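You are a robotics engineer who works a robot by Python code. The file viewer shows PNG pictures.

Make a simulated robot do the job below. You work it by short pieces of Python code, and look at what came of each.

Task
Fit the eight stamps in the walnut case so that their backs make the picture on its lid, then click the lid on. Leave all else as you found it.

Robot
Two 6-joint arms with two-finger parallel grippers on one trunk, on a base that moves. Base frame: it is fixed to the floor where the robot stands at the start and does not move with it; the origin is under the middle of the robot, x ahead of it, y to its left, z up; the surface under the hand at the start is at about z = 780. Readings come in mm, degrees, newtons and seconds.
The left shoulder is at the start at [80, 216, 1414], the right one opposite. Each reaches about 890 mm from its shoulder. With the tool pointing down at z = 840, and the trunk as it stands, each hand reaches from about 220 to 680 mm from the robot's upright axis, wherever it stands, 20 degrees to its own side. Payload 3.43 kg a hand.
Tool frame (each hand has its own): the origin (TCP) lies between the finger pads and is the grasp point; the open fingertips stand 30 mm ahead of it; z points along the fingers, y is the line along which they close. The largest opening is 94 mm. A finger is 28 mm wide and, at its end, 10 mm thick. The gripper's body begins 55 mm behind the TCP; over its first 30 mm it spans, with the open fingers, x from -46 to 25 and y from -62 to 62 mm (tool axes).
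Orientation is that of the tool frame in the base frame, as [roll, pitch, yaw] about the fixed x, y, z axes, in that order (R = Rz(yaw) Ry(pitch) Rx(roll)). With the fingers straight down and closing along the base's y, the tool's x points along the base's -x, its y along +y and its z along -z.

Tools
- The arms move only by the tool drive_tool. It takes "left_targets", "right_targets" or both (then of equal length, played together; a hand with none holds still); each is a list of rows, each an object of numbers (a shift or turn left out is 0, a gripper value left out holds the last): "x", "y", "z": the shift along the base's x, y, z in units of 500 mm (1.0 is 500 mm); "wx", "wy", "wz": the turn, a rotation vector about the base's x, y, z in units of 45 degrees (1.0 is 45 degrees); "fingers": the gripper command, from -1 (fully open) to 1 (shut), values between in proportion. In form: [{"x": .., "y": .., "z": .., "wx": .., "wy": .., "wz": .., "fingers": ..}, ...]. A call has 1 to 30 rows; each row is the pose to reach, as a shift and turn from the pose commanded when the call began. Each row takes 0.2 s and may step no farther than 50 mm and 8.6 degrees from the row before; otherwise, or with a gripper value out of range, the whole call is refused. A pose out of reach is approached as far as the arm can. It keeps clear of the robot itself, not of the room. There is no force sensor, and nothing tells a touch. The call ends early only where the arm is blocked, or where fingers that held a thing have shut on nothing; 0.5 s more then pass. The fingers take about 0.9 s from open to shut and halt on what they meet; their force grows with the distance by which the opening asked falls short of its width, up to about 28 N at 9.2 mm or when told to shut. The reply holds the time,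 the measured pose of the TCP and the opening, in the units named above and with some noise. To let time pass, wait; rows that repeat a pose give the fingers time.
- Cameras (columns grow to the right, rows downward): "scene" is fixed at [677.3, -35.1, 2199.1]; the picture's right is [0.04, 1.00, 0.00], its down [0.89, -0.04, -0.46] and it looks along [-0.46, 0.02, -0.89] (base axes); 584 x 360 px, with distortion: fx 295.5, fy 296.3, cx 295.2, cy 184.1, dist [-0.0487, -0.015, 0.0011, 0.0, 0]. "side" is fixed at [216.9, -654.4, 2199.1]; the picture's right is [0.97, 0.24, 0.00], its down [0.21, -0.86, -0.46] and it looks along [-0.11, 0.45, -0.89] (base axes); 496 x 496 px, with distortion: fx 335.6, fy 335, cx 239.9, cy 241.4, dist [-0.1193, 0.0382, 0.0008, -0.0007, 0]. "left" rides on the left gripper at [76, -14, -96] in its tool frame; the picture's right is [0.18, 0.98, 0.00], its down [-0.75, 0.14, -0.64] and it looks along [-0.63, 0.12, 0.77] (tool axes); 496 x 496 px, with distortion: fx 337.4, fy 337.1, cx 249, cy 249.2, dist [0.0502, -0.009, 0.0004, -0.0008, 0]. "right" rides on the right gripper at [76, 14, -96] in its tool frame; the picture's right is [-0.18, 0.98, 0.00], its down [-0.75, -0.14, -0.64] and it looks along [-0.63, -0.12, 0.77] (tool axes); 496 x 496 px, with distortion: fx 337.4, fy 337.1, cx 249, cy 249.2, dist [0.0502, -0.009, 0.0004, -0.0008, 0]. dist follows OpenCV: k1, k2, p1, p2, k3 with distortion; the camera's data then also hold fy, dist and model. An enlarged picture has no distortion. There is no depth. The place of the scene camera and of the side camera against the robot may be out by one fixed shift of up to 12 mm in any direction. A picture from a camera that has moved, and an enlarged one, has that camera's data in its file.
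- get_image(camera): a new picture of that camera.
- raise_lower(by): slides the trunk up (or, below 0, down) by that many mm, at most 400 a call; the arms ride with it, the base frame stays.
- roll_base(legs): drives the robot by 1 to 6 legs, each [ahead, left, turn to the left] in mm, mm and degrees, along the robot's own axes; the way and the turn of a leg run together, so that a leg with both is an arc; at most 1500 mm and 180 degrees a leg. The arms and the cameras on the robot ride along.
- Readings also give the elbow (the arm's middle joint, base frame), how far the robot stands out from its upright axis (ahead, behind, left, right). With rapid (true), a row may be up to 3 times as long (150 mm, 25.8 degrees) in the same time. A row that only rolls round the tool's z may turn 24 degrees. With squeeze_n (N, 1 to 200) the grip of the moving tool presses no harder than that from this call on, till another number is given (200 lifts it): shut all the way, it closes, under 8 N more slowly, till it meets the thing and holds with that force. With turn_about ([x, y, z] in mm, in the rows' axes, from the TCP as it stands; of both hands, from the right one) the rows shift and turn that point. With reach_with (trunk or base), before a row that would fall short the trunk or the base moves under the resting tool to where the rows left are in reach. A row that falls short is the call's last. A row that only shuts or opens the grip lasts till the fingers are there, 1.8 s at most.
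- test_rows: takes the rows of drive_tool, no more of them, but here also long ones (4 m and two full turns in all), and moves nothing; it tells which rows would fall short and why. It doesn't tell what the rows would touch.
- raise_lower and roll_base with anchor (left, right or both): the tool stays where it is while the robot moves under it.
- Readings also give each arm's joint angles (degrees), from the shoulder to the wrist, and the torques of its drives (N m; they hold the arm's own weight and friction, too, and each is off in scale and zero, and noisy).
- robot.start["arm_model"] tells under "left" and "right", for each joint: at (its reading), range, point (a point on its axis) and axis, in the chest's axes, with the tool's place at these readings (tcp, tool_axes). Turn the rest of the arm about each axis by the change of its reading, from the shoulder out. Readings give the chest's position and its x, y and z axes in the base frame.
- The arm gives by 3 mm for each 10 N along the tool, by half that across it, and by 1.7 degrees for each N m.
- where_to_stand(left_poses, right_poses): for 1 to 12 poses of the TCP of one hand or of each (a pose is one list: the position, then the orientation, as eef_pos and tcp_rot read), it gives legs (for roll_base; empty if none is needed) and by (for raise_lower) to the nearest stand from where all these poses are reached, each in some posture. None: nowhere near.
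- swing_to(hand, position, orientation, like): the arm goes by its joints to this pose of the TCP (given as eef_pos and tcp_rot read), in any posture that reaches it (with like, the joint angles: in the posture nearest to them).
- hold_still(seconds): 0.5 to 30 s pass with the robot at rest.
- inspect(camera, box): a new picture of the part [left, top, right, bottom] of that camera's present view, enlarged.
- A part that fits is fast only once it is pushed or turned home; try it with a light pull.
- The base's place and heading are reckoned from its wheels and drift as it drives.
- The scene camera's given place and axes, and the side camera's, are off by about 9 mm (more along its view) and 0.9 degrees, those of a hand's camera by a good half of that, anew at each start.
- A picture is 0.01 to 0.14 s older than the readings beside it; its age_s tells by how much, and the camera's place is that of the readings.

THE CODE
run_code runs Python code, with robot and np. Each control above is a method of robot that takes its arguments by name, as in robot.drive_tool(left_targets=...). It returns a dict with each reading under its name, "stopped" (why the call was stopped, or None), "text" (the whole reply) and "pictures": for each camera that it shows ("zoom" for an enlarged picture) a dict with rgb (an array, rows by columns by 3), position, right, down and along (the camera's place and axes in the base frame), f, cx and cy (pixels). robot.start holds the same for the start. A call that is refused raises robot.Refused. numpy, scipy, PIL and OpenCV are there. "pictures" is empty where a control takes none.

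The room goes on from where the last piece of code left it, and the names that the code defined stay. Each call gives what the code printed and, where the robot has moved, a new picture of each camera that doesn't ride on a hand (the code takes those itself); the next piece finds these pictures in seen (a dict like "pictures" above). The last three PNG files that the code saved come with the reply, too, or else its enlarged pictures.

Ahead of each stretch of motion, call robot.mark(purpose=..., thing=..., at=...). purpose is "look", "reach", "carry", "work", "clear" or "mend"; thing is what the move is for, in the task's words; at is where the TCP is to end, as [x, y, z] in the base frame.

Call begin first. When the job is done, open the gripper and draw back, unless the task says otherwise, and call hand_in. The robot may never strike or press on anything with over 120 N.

Request:
begin()

```text
The code runs in /workdir/runs/start0.
time: 0.0
left_eef_pos: [526.6, -29.3, 938.4]
left_tcp_rot: [180.0, -0.1, 180.0]
left_grip_width: 94.1
left_joint angles: [-28.7, 25.9, 0.0, 77.7, 0.0, -103.6, 28.7]
left_joint torques: [-0.55, 15.82, -0.07, 7.25, 0.19, 0.22, 0.04]
left_elbow: [247.8, 125.2, 1099.2]
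right_eef_pos: [409.6, -486.3, 951.0]
right_tcp_rot: [-180.0, 0.1, -179.9]
right_grip_width: 94.1
right_joint angles: [39.3, 13.1, 0.0, 99.1, 0.0, -112.2, -39.3]
right_joint torques: [-0.01, 13.5, 0.74, 8.69, -0.17, -0.15, -0.22]
right_elbow: [171.7, -289.6, 1070.2]
trunk travel left (down, up): [-746.0, 94.0]
robot x, y, heading: [-0.5, 0.1, -0.2]
stands out: [578.0, 332.0, 310.0, 548.0]
chest position: [-0.1, -1.2, 1413.5]
chest axes: [[1.0, 0.0, -0.0002], [0.0, 1.0, 0.0001], [0.0002, -0.0001, 1.0]]
at 0 s; pictures: scene, side
```

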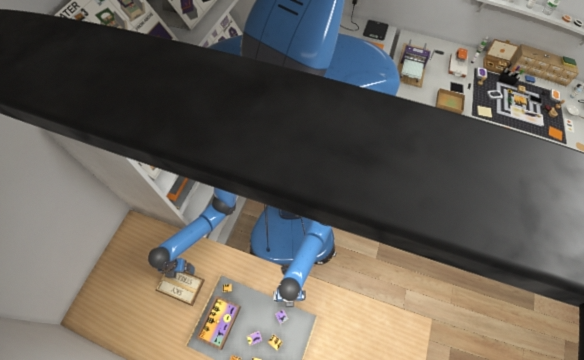

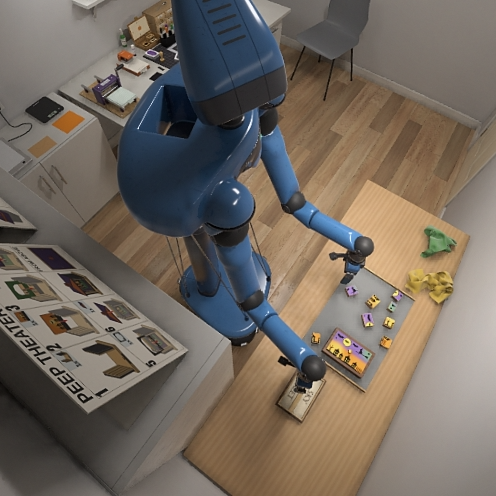

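```python
from PIL import Image
import cv2
def save(p,name):
    Image.fromarray(np.asarray(p['rgb']).astype(np.uint8)).save(name)
print(robot.start.keys())
r=robot.inspect(camera='side',box=[260,255,430,425]); z1=r['pictures']['zoom']; save(z1,'a.png'); print(r['text'])
r=robot.get_image(camera='left'); L0=r['pictures']['left']; save(L0,'b.png'); print(r['text'])
r=robot.get_image(camera='right'); R0=r['pictures']['right']; save(R0,'c.png')
print({k:v for k,v in L0.items() if k!='rgb'})
print({k:v for k,v in z1.items() if k!='rgb'}, z1['rgb'].shape)
print(robot.start['arm_model'])
```

```text
dict_keys(['stopped', 'text', 'time', 'left_eef_pos', 'left_tcp_rot', 'left_grip_width', 'left_joint angles', 'left_joint torques', 'left_elbow', 'right_eef_pos', 'right_tcp_rot', 'right_grip_width', 'right_joint angles', 'right_joint torques', 'right_elbow', 'trunk travel left (down, up)', 'robot x, y, heading', 'stands out', 'chest position', 'chest axes', 'pictures', 'arm_model'])
2.70 times; it has an f, cx and cy of its own
taken
{'position': array([ 450.1,  -44. , 1033.2]), 'right': array([-1.854e-01,  9.826e-01,  3.000e-04]), 'down': array([0.7538, 0.1421, 0.6416]), 'along': array([ 0.6304,  0.1192, -0.7671]), 'f': 337.4, 'cx': 249.0, 'cy': 249.2, 'fy': 337.1, 'dist': array([ 0.0502, -0.009 ,  0.0004, -0.0008,  0.    ]), 'model': 'radial', 'age_s': 0.027}
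{'position': array([ 216.9, -654.4, 2199.1]), 'right': array([0.971, 0.239, 0.   ]), 'down': array([ 0.2124, -0.8629, -0.4587]), 'along': array([-0.1096,  0.4454, -0.8886]), 'f': 907.2, 'cx': -54.6, 'cy': -36.2, 'age_s': 0.095} (496, 496, 3)
{'left': {'at': [-28.68, 25.89, 0.0, 77.69, 0.0, -103.58, 28.68], 'range': [[-107.0, 107.0], [-66.0, 124.0], [0.0, 0.0], [2.0, 147.0], [-164.0, 164.0], [-115.0, 115.0], [-172.0, 172.0]], 'point': [[79.7, 215.8, 102.1], [79.7, 215.8, 0.2], [121.4, 193.0, -97.6], [247.8, 123.8, -309.7], [342.1, 72.3, -321.8], [526.2, -28.5, -271.0], [526.2, -28.5, -341.0]], 'axis': [[-0.0002, 0.0001, 1.0], [-0.4799, -0.8773, 0.0], [0.0, 0.0, 0.0], [-0.4799, -0.8773, 0.0], [-0.8527, 0.4665, -0.235], [-0.4799, -0.8773, -0.0001], [-0.0003, 0.0001, 1.0]], 'slides': [False, False, False, False, False, False, False], 'tcp': [526.3, -28.5, -476.0], 'tool_axes': [[-1.0, 0.0001, -0.0003], [0.0001, 1.0, -0.0001], [0.0003, -0.0001, -1.0]]}, 'right': {'at': [39.32, 13.08, 0.0, 99.14, 0.0, -112.22, -39.32], 'range': [[-107.0, 107.0], [-66.0, 124.0], [0.0, 0.0], [2.0, 147.0], [-164.0, 164.0], [-115.0, 115.0], [-172.0, 172.0]], 'point': [[79.7, -215.5, 102.1], [79.7, -215.5, 0.3], [98.8, -231.1, -105.7], [171.1, -290.3, -344.4], [254.7, -358.8, -340.2], [409.4, -485.5, -258.5], [409.4, -485.5, -328.5]], 'axis': [[0.0002, -0.0001, -1.0], [-0.6336, -0.7736, -0.0001], [0.0, 0.0, 0.0], [-0.6336, -0.7736, -0.0001], [0.7161, -0.5865, 0.3784], [-0.6336, -0.7736, 0.0], [0.0001, -0.0001, -1.0]], 'slides': [False, False, False, False, False, False, False], 'tcp': [409.4, -485.5, -463.5], 'tool_axes': [[-1.0, 0.0001, -0.0001], [0.0001, 1.0, -0.0001], [0.0001, -0.0001, -1.0]]}}
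at 0 s; pictures: a.png, b.png, c.png
```

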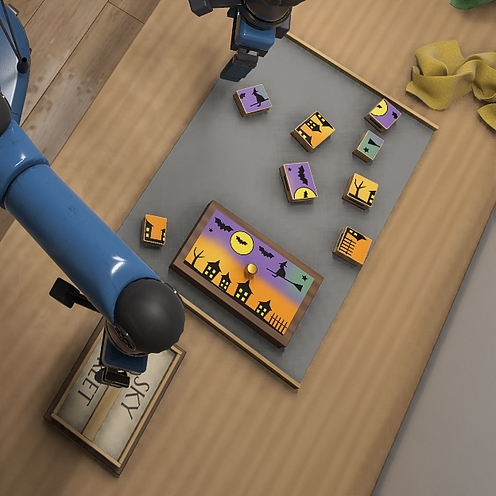

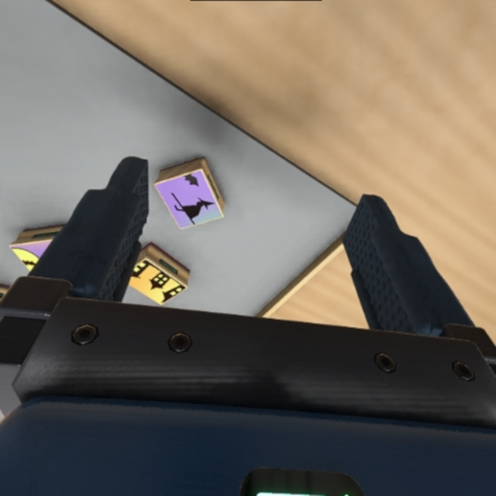

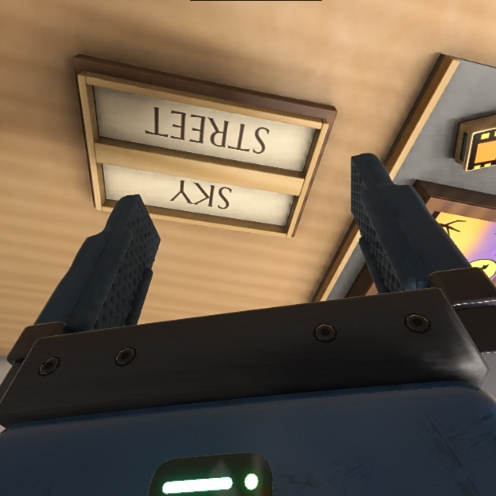

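```python
def up(p,name,s=2):
    Image.fromarray(np.asarray(p['rgb']).astype(np.uint8)).resize((int(p['rgb'].shape[1]*s),int(p['rgb'].shape[0]*s)),Image.LANCZOS).save(name)
def zoom(cam,box):
    r=robot.inspect(camera=cam,box=box); return r['pictures']['zoom']
zs_lid=zoom('side',[305,310,388,393]); up(zs_lid,'a.png')
zs_st=zoom('side',[330,272,413,355]); up(zs_st,'b.png')
zs_case=zoom('side',[262,348,345,431]); up(zs_case,'c.png')
```

```text
at 0 s; pictures: a.png, b.png, c.png
```

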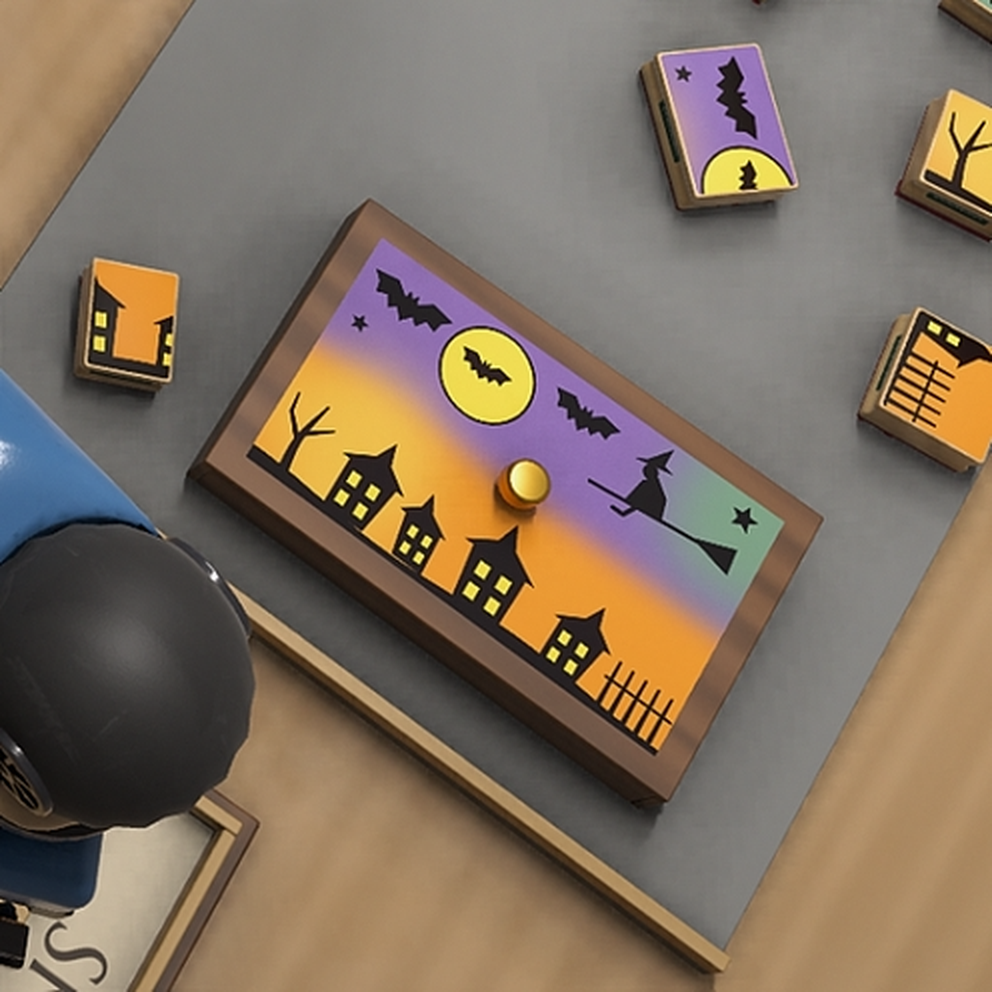

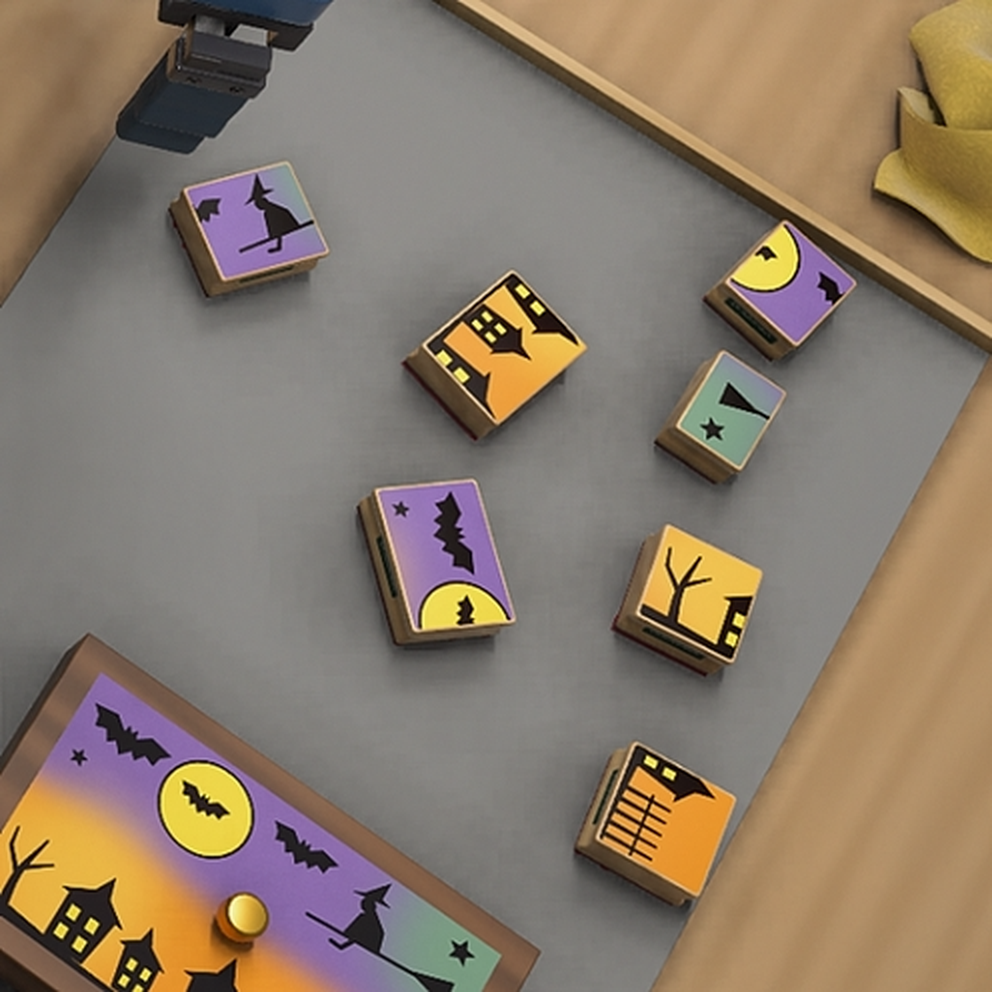

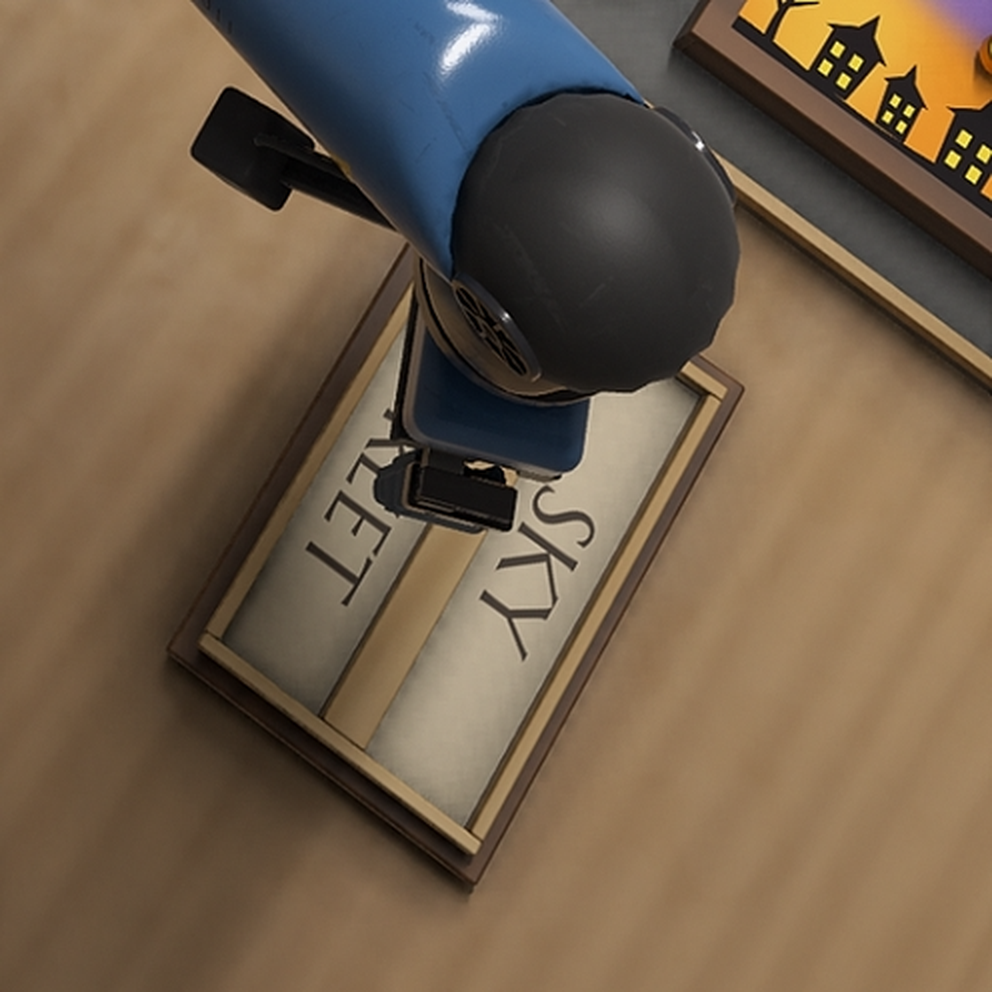

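```python
zc_a=zoom('scene',[140,240,260,360]); up(zc_a,'a.png'); print(zc_a['rgb'].shape)
zc_b=zoom('scene',[200,270,330,360]); up(zc_b,'b.png'); print(zc_b['rgb'].shape)
zr_case=zoom('right',[60,10,350,300]); up(zr_case,'c.png')
```

```text
(359, 584, 3)
(359, 584, 3)
at 0 s; pictures: a.png, b.png, c.png
```

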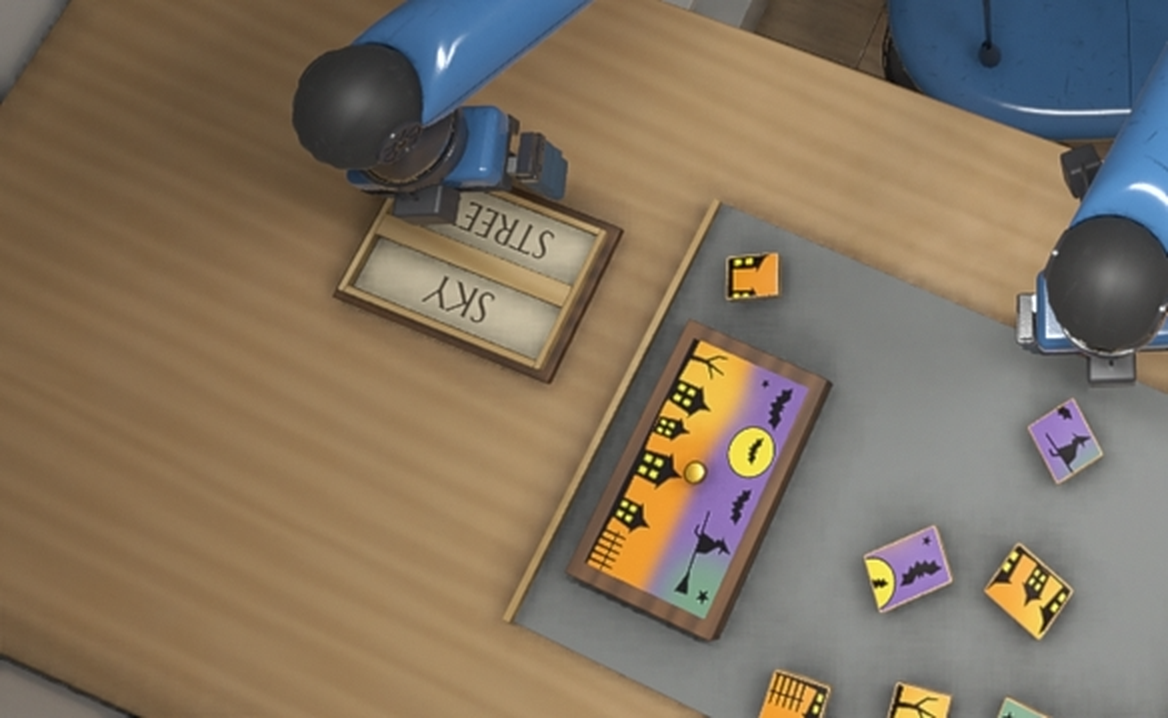

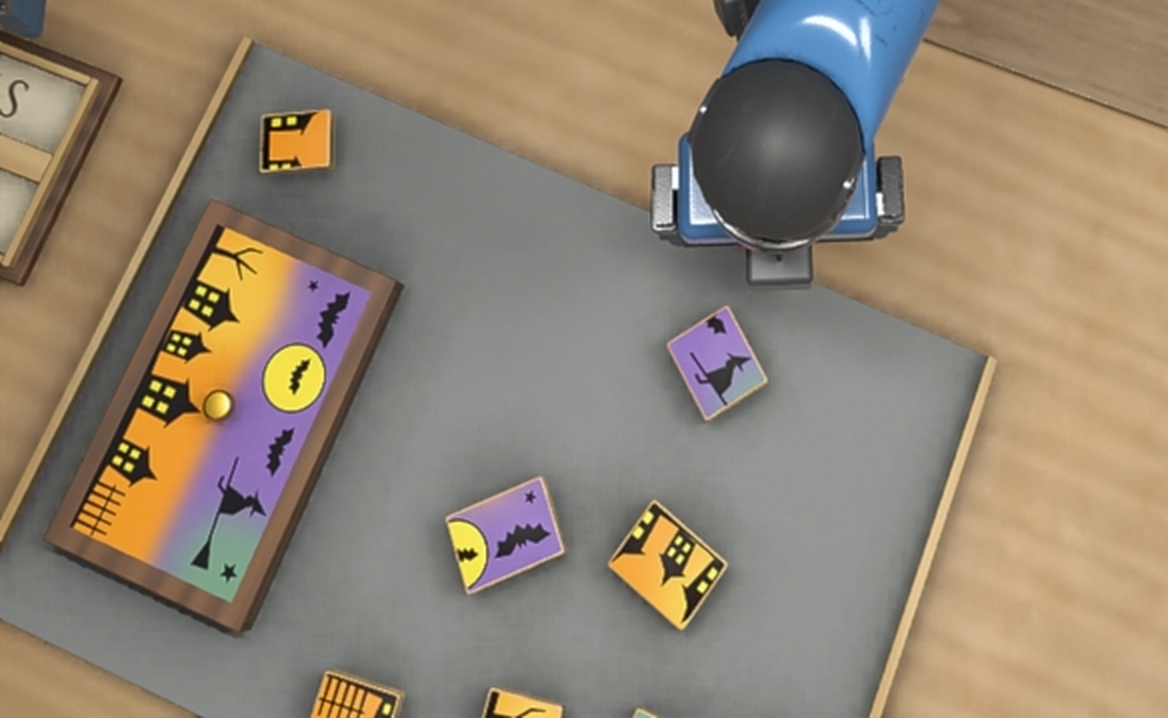

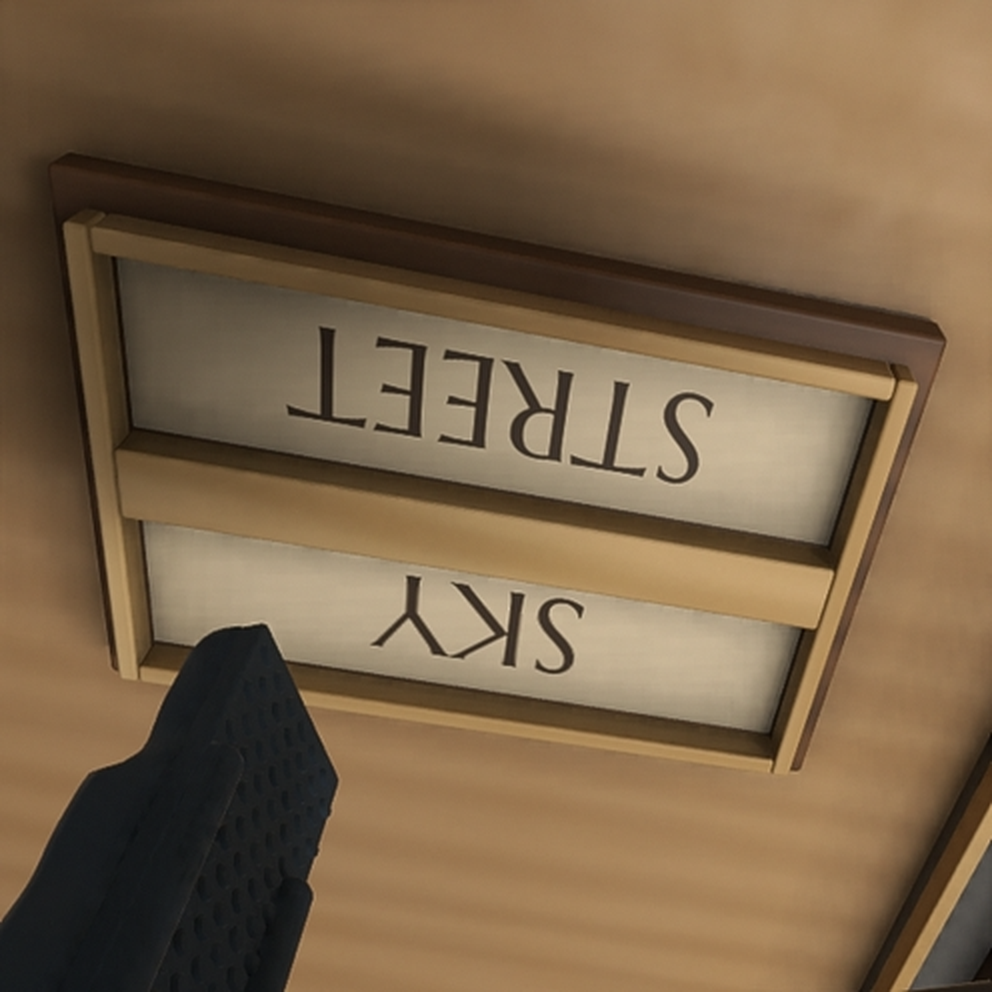

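```python
from scipy.spatial.transform import Rotation as Rot
from scipy.optimize import least_squares
np.set_printoptions(precision=2,suppress=True,linewidth=150)
def camR(p):
    M=np.array([p['right'],p['down'],p['along']]).T
    u,s,vt=np.linalg.svd(M); return u@vt
def Kof(p): return np.array([[p['f'],0,p['cx']],[0,p.get('fy',p['f']),p['cy']],[0,0,1.]])
def ray(p,uv,s=1):
    uv=(np.array(uv,float)+0.5)/s-0.5
    n=cv2.undistortPoints(uv.reshape(-1,1,2),Kof(p),np.array(p.get('dist',np.zeros(5)),float)).reshape(2)
    d=camR(p)@np.array([n[0],n[1],1]); return np.array(p['position'],float),d/np.linalg.norm(d)
def onz(p,uv,z,s=1):
    o,d=ray(p,uv,s); return o+d*(z-o[2])/d[2]
def tri(rays):
    A=np.zeros((3,3));b=np.zeros(3)
    for o,d in rays:
        M=np.eye(3)-np.outer(d,d);A+=M;b+=M@o
    X=np.linalg.solve(A,b)
    return X,[round(float(np.linalg.norm(np.cross(X-o,d))),1) for o,d in rays]
# witch stamp corners
for a,b,c in [((183,187),(728,306),(202,168)),((289,161),(767,380),(223,217)),((329,253),(709,420),(180,229)),((222,281),(667,345),(155,183))]:
    print('witch',tri([ray(zs_st,a,2),ray(zc_b,b,2)]),tri([ray(zs_st,a,2),ray(L0,c)]),tri([ray(zc_b,b,2),ray(L0,c)]))
for a,b in [((370,199),(404,285)),((824,518),(246,630)),((664,801),(46,538)),((188,470),(213,200)),((526,481),(217,405))]:
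    print('lid',tri([ray(zs_lid,a,2),ray(zc_b,b,2)]))
for a,b,c in [((726,390),(543,371),(790,772)),((477,853),(343,290),(122,677))]:
    print('case',tri([ray(zs_case,a,2),ray(zc_a,b,2)]),tri([ray(zs_case,a,2),ray(zr_case,c,2)]),tri([ray(zc_a,b,2),ray(zr_case,c,2)]))
```

```text
witch (array([563.6, -76.8, 812.1]), [12.5, 12.5]) (array([562.75, -60.11, 800.71]), [7.3, 7.3]) (array([573.09, -70.91, 794.41]), [13.6, 13.6])
witch (array([602.87, -56.12, 812.95]), [12.3, 12.3]) (array([599.62, -40.54, 807.41]), [7.1, 7.1]) (array([611.4 , -49.48, 801.68]), [13.9, 13.9])
witch (array([621.76, -89.14, 810.25]), [12.0, 12.0]) (array([619.59, -73.79, 804.31]), [7.6, 7.6]) (array([632.26, -83.46, 796.93]), [13.1, 13.1])
witch (array([ 582.24, -111.52,  811.68]), [12.5, 12.5]) (array([582.34, -94.41, 798.88]), [7.9, 7.9]) (array([ 594.06, -106.78,  789.08]), [13.5, 13.5])
lid (array([ 545.44, -260.38,  814.01]), [11.6, 11.6])
lid (array([ 712.2 , -335.85,  820.92]), [11.4, 11.4])
lid (array([ 663.37, -444.37,  825.51]), [12.5, 12.5])
lid (array([ 493.98, -372.27,  811.05]), [12.5, 12.5])
lid (array([ 603.34, -353.97,  842.43]), [12.4, 12.4])
case (array([ 526.54, -484.01,  808.72]), [11.3, 11.3]) (array([ 517.19, -473.18,  813.62]), [5.2, 5.2]) (array([ 531.48, -479.27,  806.38]), [12.5, 12.5])
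case (array([ 461.86, -645.26,  814.97]), [10.5, 10.5]) (array([ 463.65, -635.01,  795.43]), [8.2, 8.2]) (array([ 471.3 , -646.86,  795.19]), [13.0, 13.0])
at 0 s; pictures: none, as the robot has not moved
```

```python
zl_w=zoom('left',[140,140,240,240]); up(zl_w,'a.png')
zl_h=zoom('left',[110,225,200,315]); up(zl_h,'b.png')
zr_s=zoom('right',[376,100,496,220]); up(zr_s,'c.png')
sc=robot.start['pictures']['scene']; sd=robot.start['pictures']['side']
for uv in [(135,211),(432,320),(62,323)]: print('table scene',onz(sc,uv,780))
for uv in [(369,181),(184,455),(469,236)]: print('table side',onz(sd,uv,780))
for n,uv in dict(witch=(255,221),houses=(503,348),moon2=(790,283),broom=(730,412),moon1=(445,555),tree=(700,592),fence=(667,820)).items(): print(n,onz(zs_st,uv,806,2))
print('2h',onz(zs_lid,(132,320),806,2))
```

```text
table scene [  67.22 -848.96  780.  ]
table scene [652.   576.13 780.  ]
table scene [  609.43 -1098.75   780.  ]
table side [628.66 578.78 780.  ]
table side [  54.28 -860.04  780.  ]
table side [1162.64  365.37  780.  ]
witch [583.83 -74.25 806.  ]
houses [ 681.64 -103.14  806.  ]
moon2 [789.01 -49.82 806.  ]
broom [ 767.81 -107.98  806.  ]
moon1 [ 665.02 -189.98  806.  ]
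tree [ 758.96 -181.2   806.  ]
fence [ 750.08 -268.96  806.  ]
2h [ 457.84 -316.45  806.  ]
at 0 s; pictures: a.png, b.png, c.png
```

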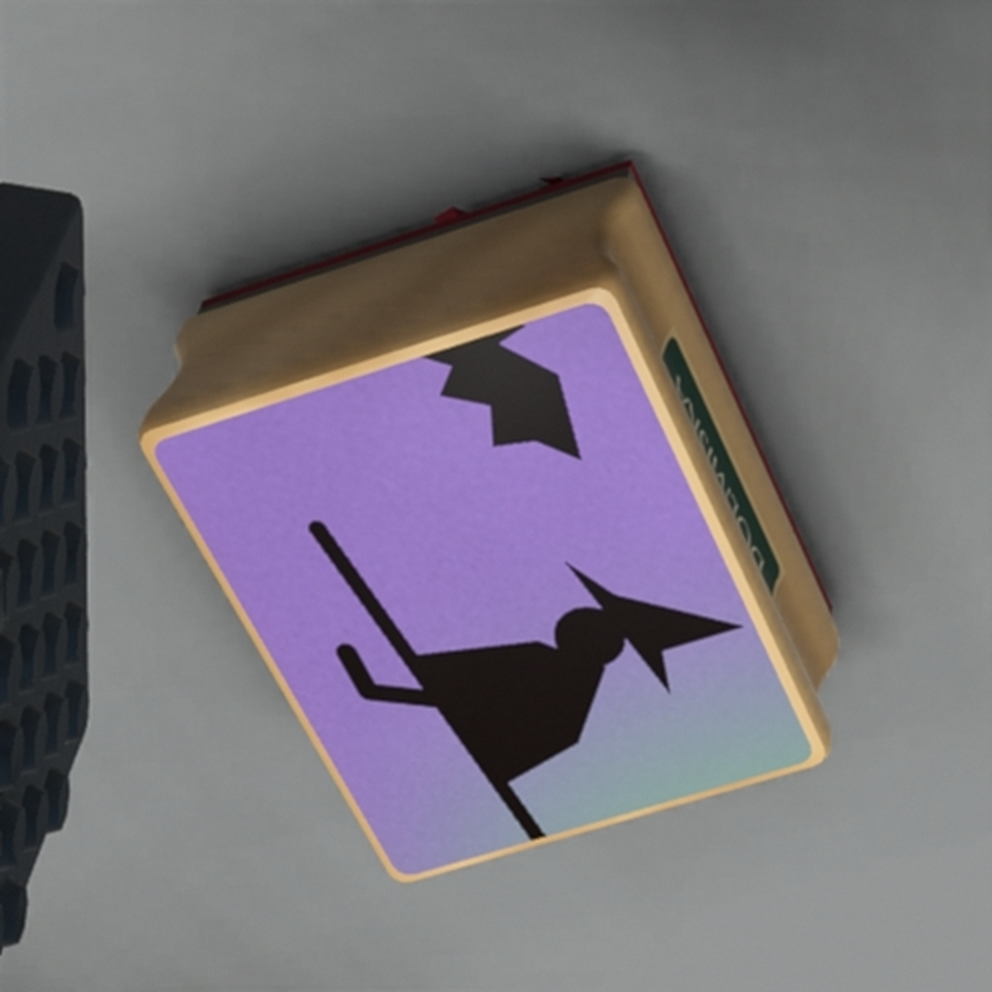

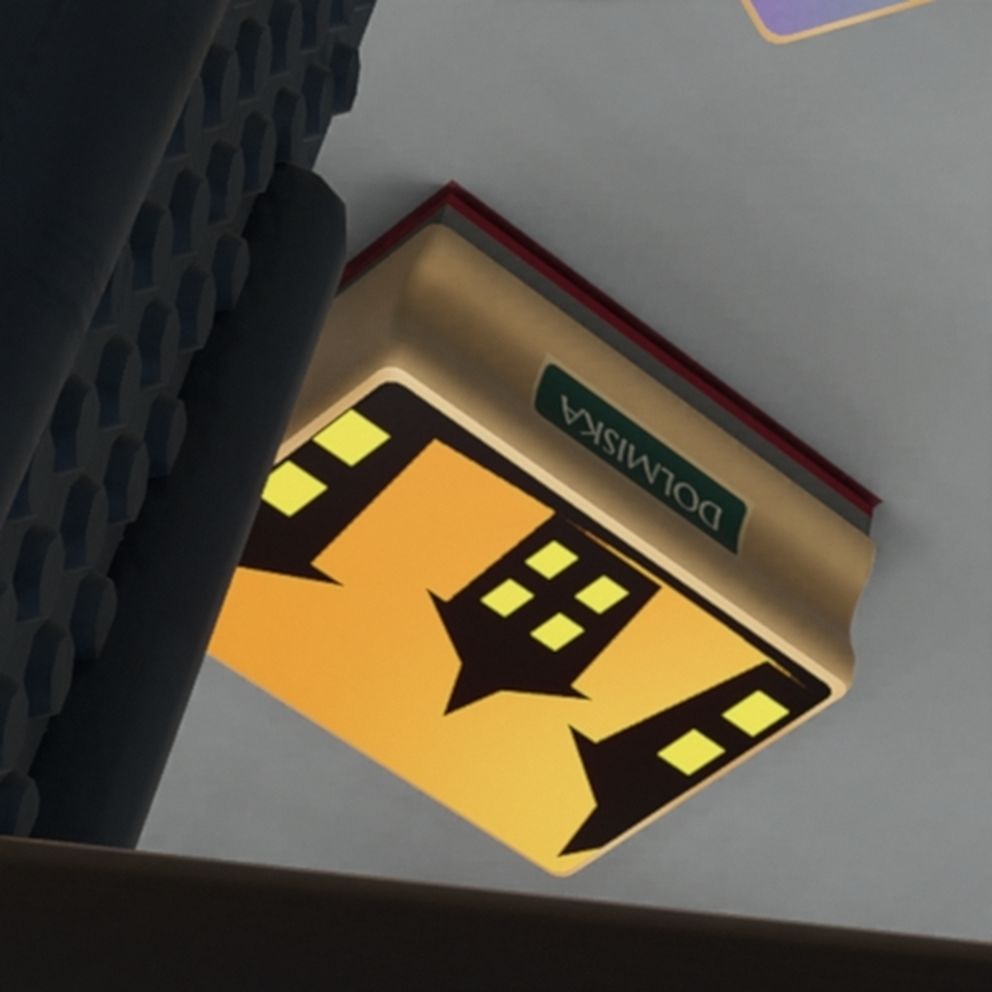

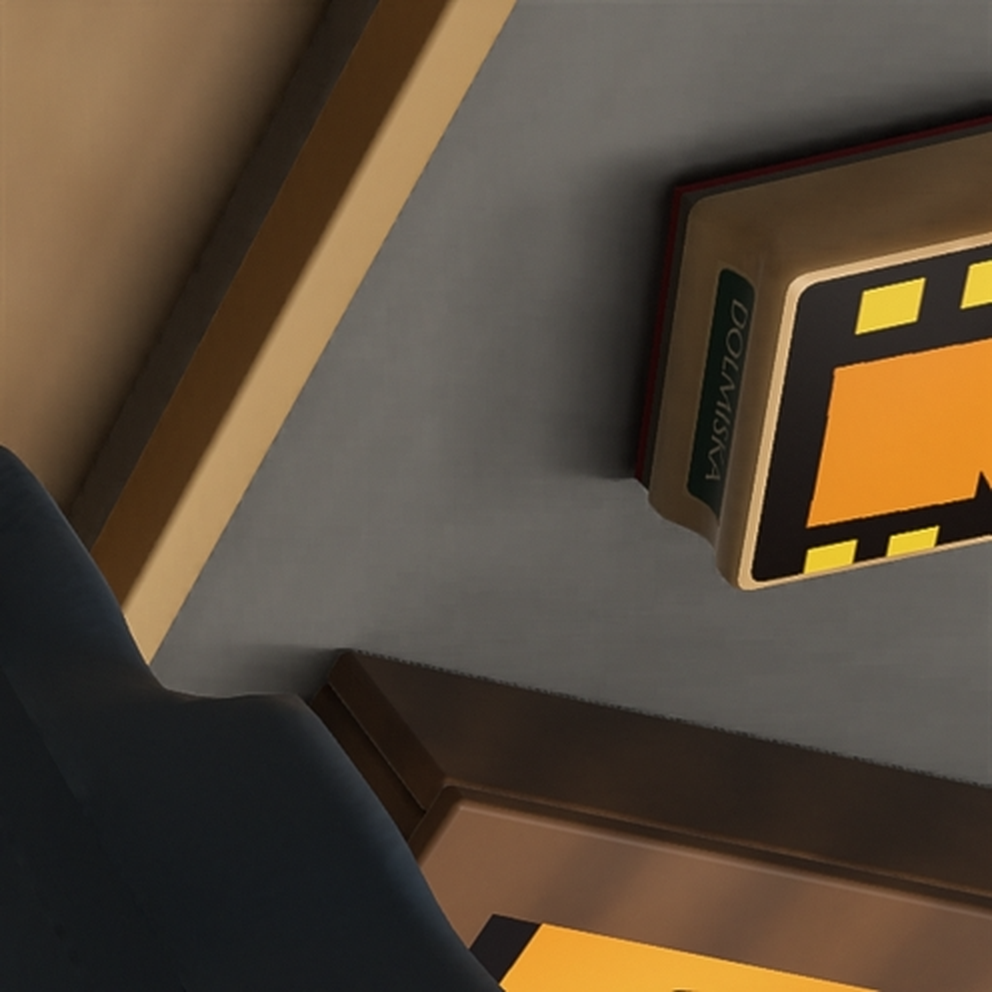

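```python
zr_c1=zoom('right',[65,45,148,128]); up(zr_c1,'a.png')
zr_c2=zoom('right',[260,90,343,173]); up(zr_c2,'b.png')
zr_c3=zoom('right',[245,160,328,243]); up(zr_c3,'c.png')
```

```text
at 0 s; pictures: a.png, b.png, c.png
```

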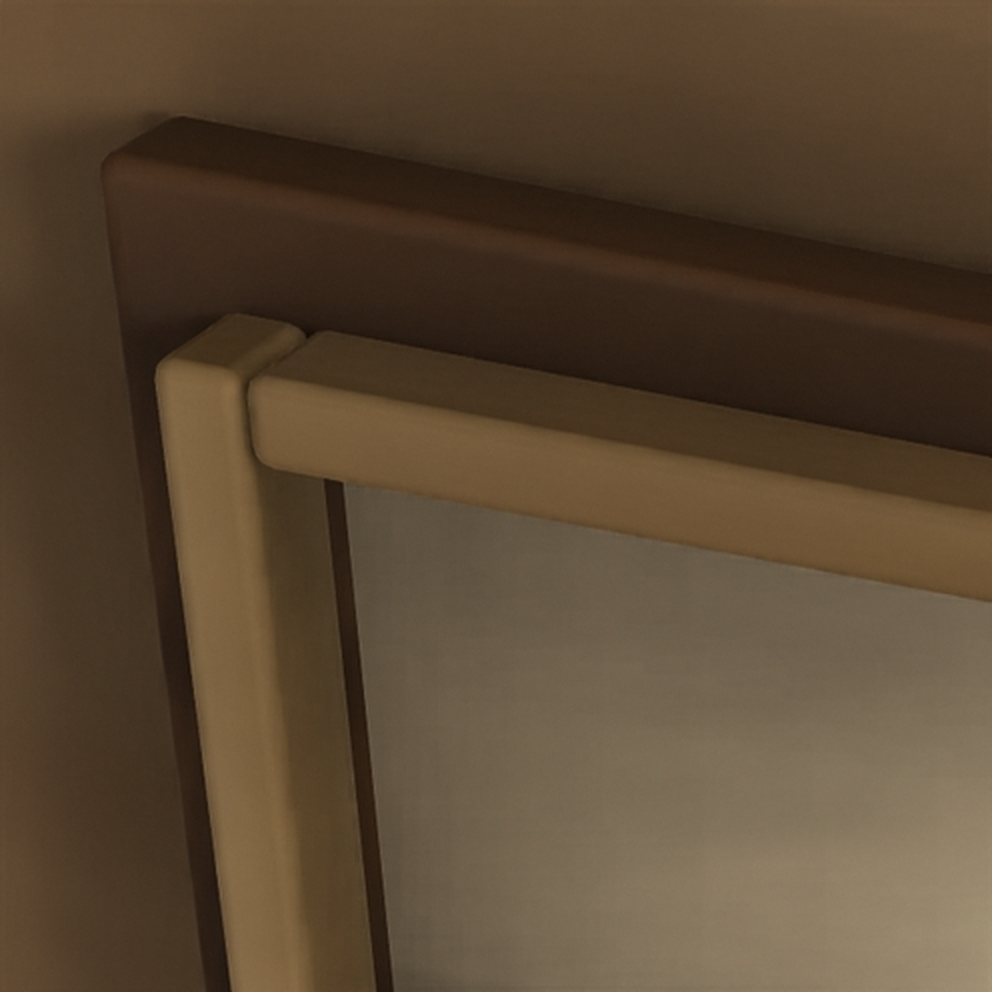

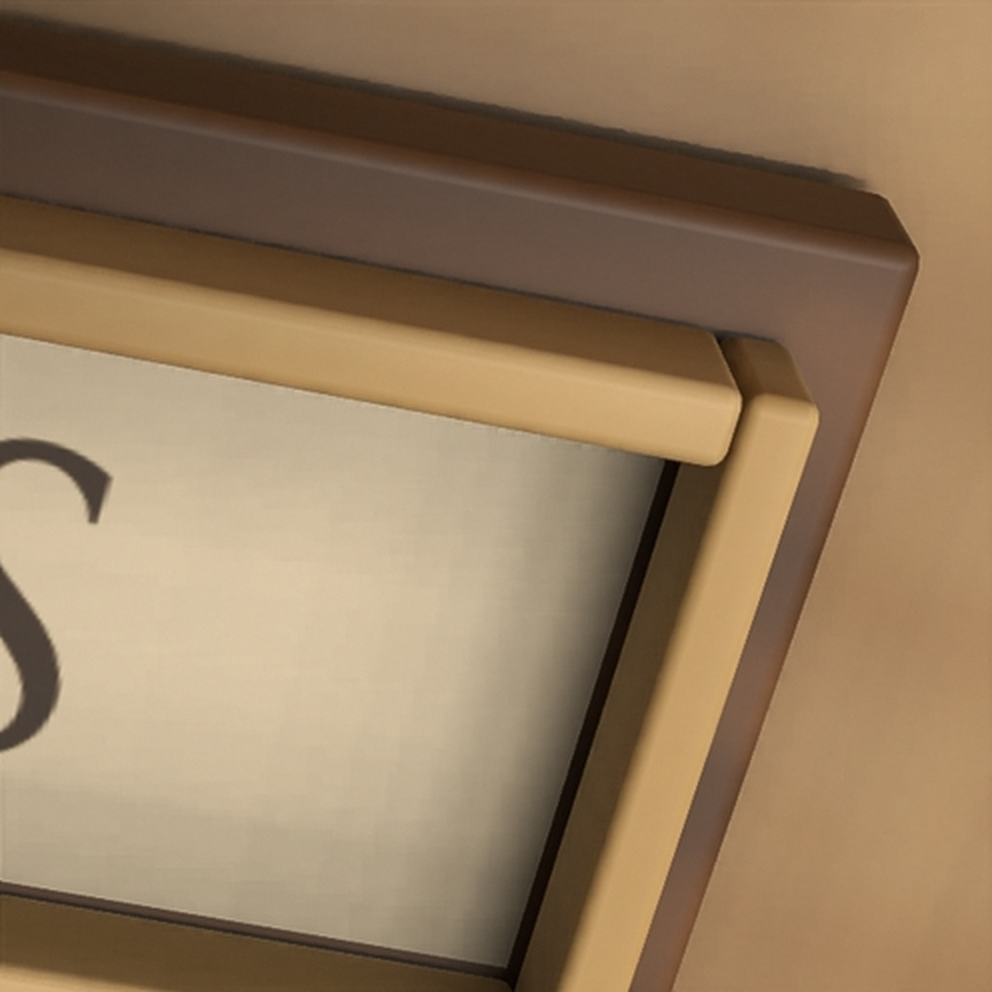

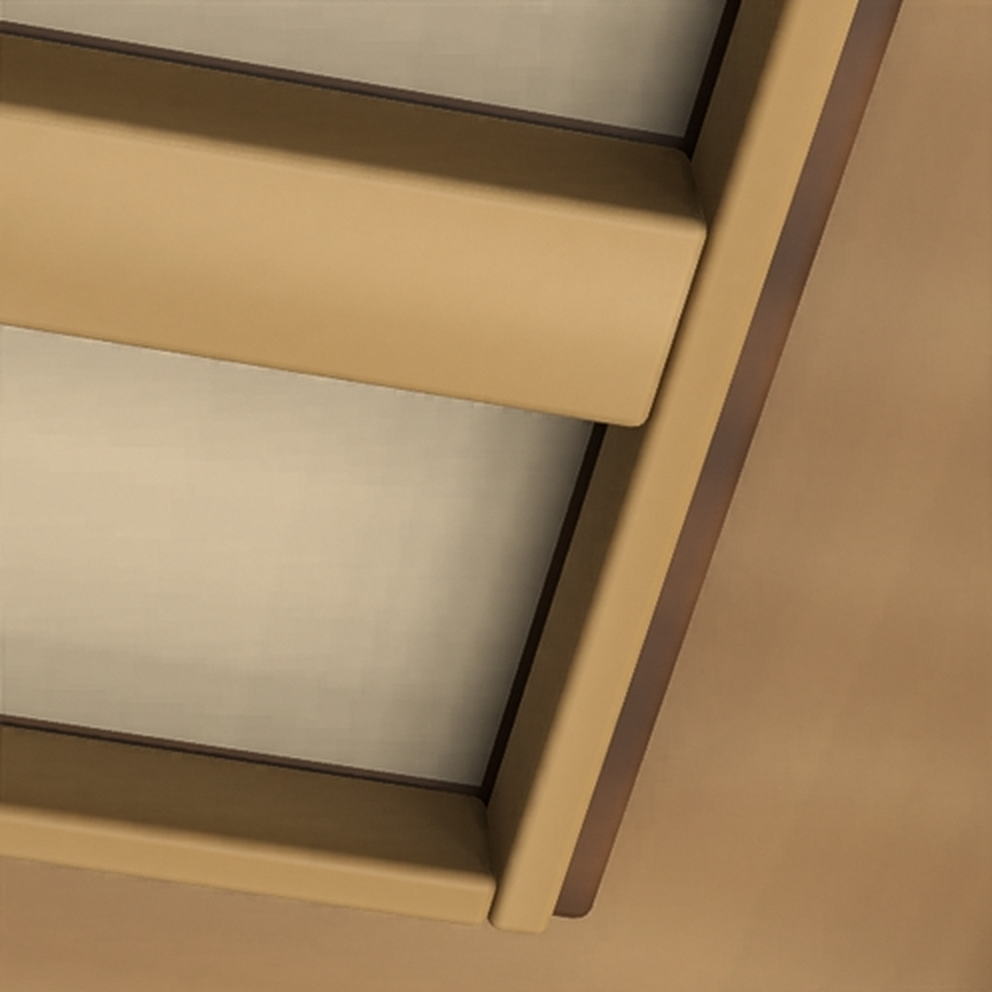

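```python
zr_c4=zoom('right',[75,130,158,213]); up(zr_c4,'a.png')
zr_f1=zoom('right',[70,185,190,305]); zr_f2=zoom('right',[330,145,450,265])
def upg(p,name,s=2,g=0.5):
    a=(np.asarray(p['rgb'])/255.)**g*255
    Image.fromarray(a.astype(np.uint8)).resize((int(a.shape[1]*s),int(a.shape[0]*s)),Image.LANCZOS).save(name)
upg(zr_f1,'b.png'); upg(zr_f2,'c.png')
r=robot.get_image(camera='right'); print(r.keys())
```

```text
dict_keys(['stopped', 'text', 'taken', 'pictures'])
at 0 s; pictures: a.png, b.png, c.png
```

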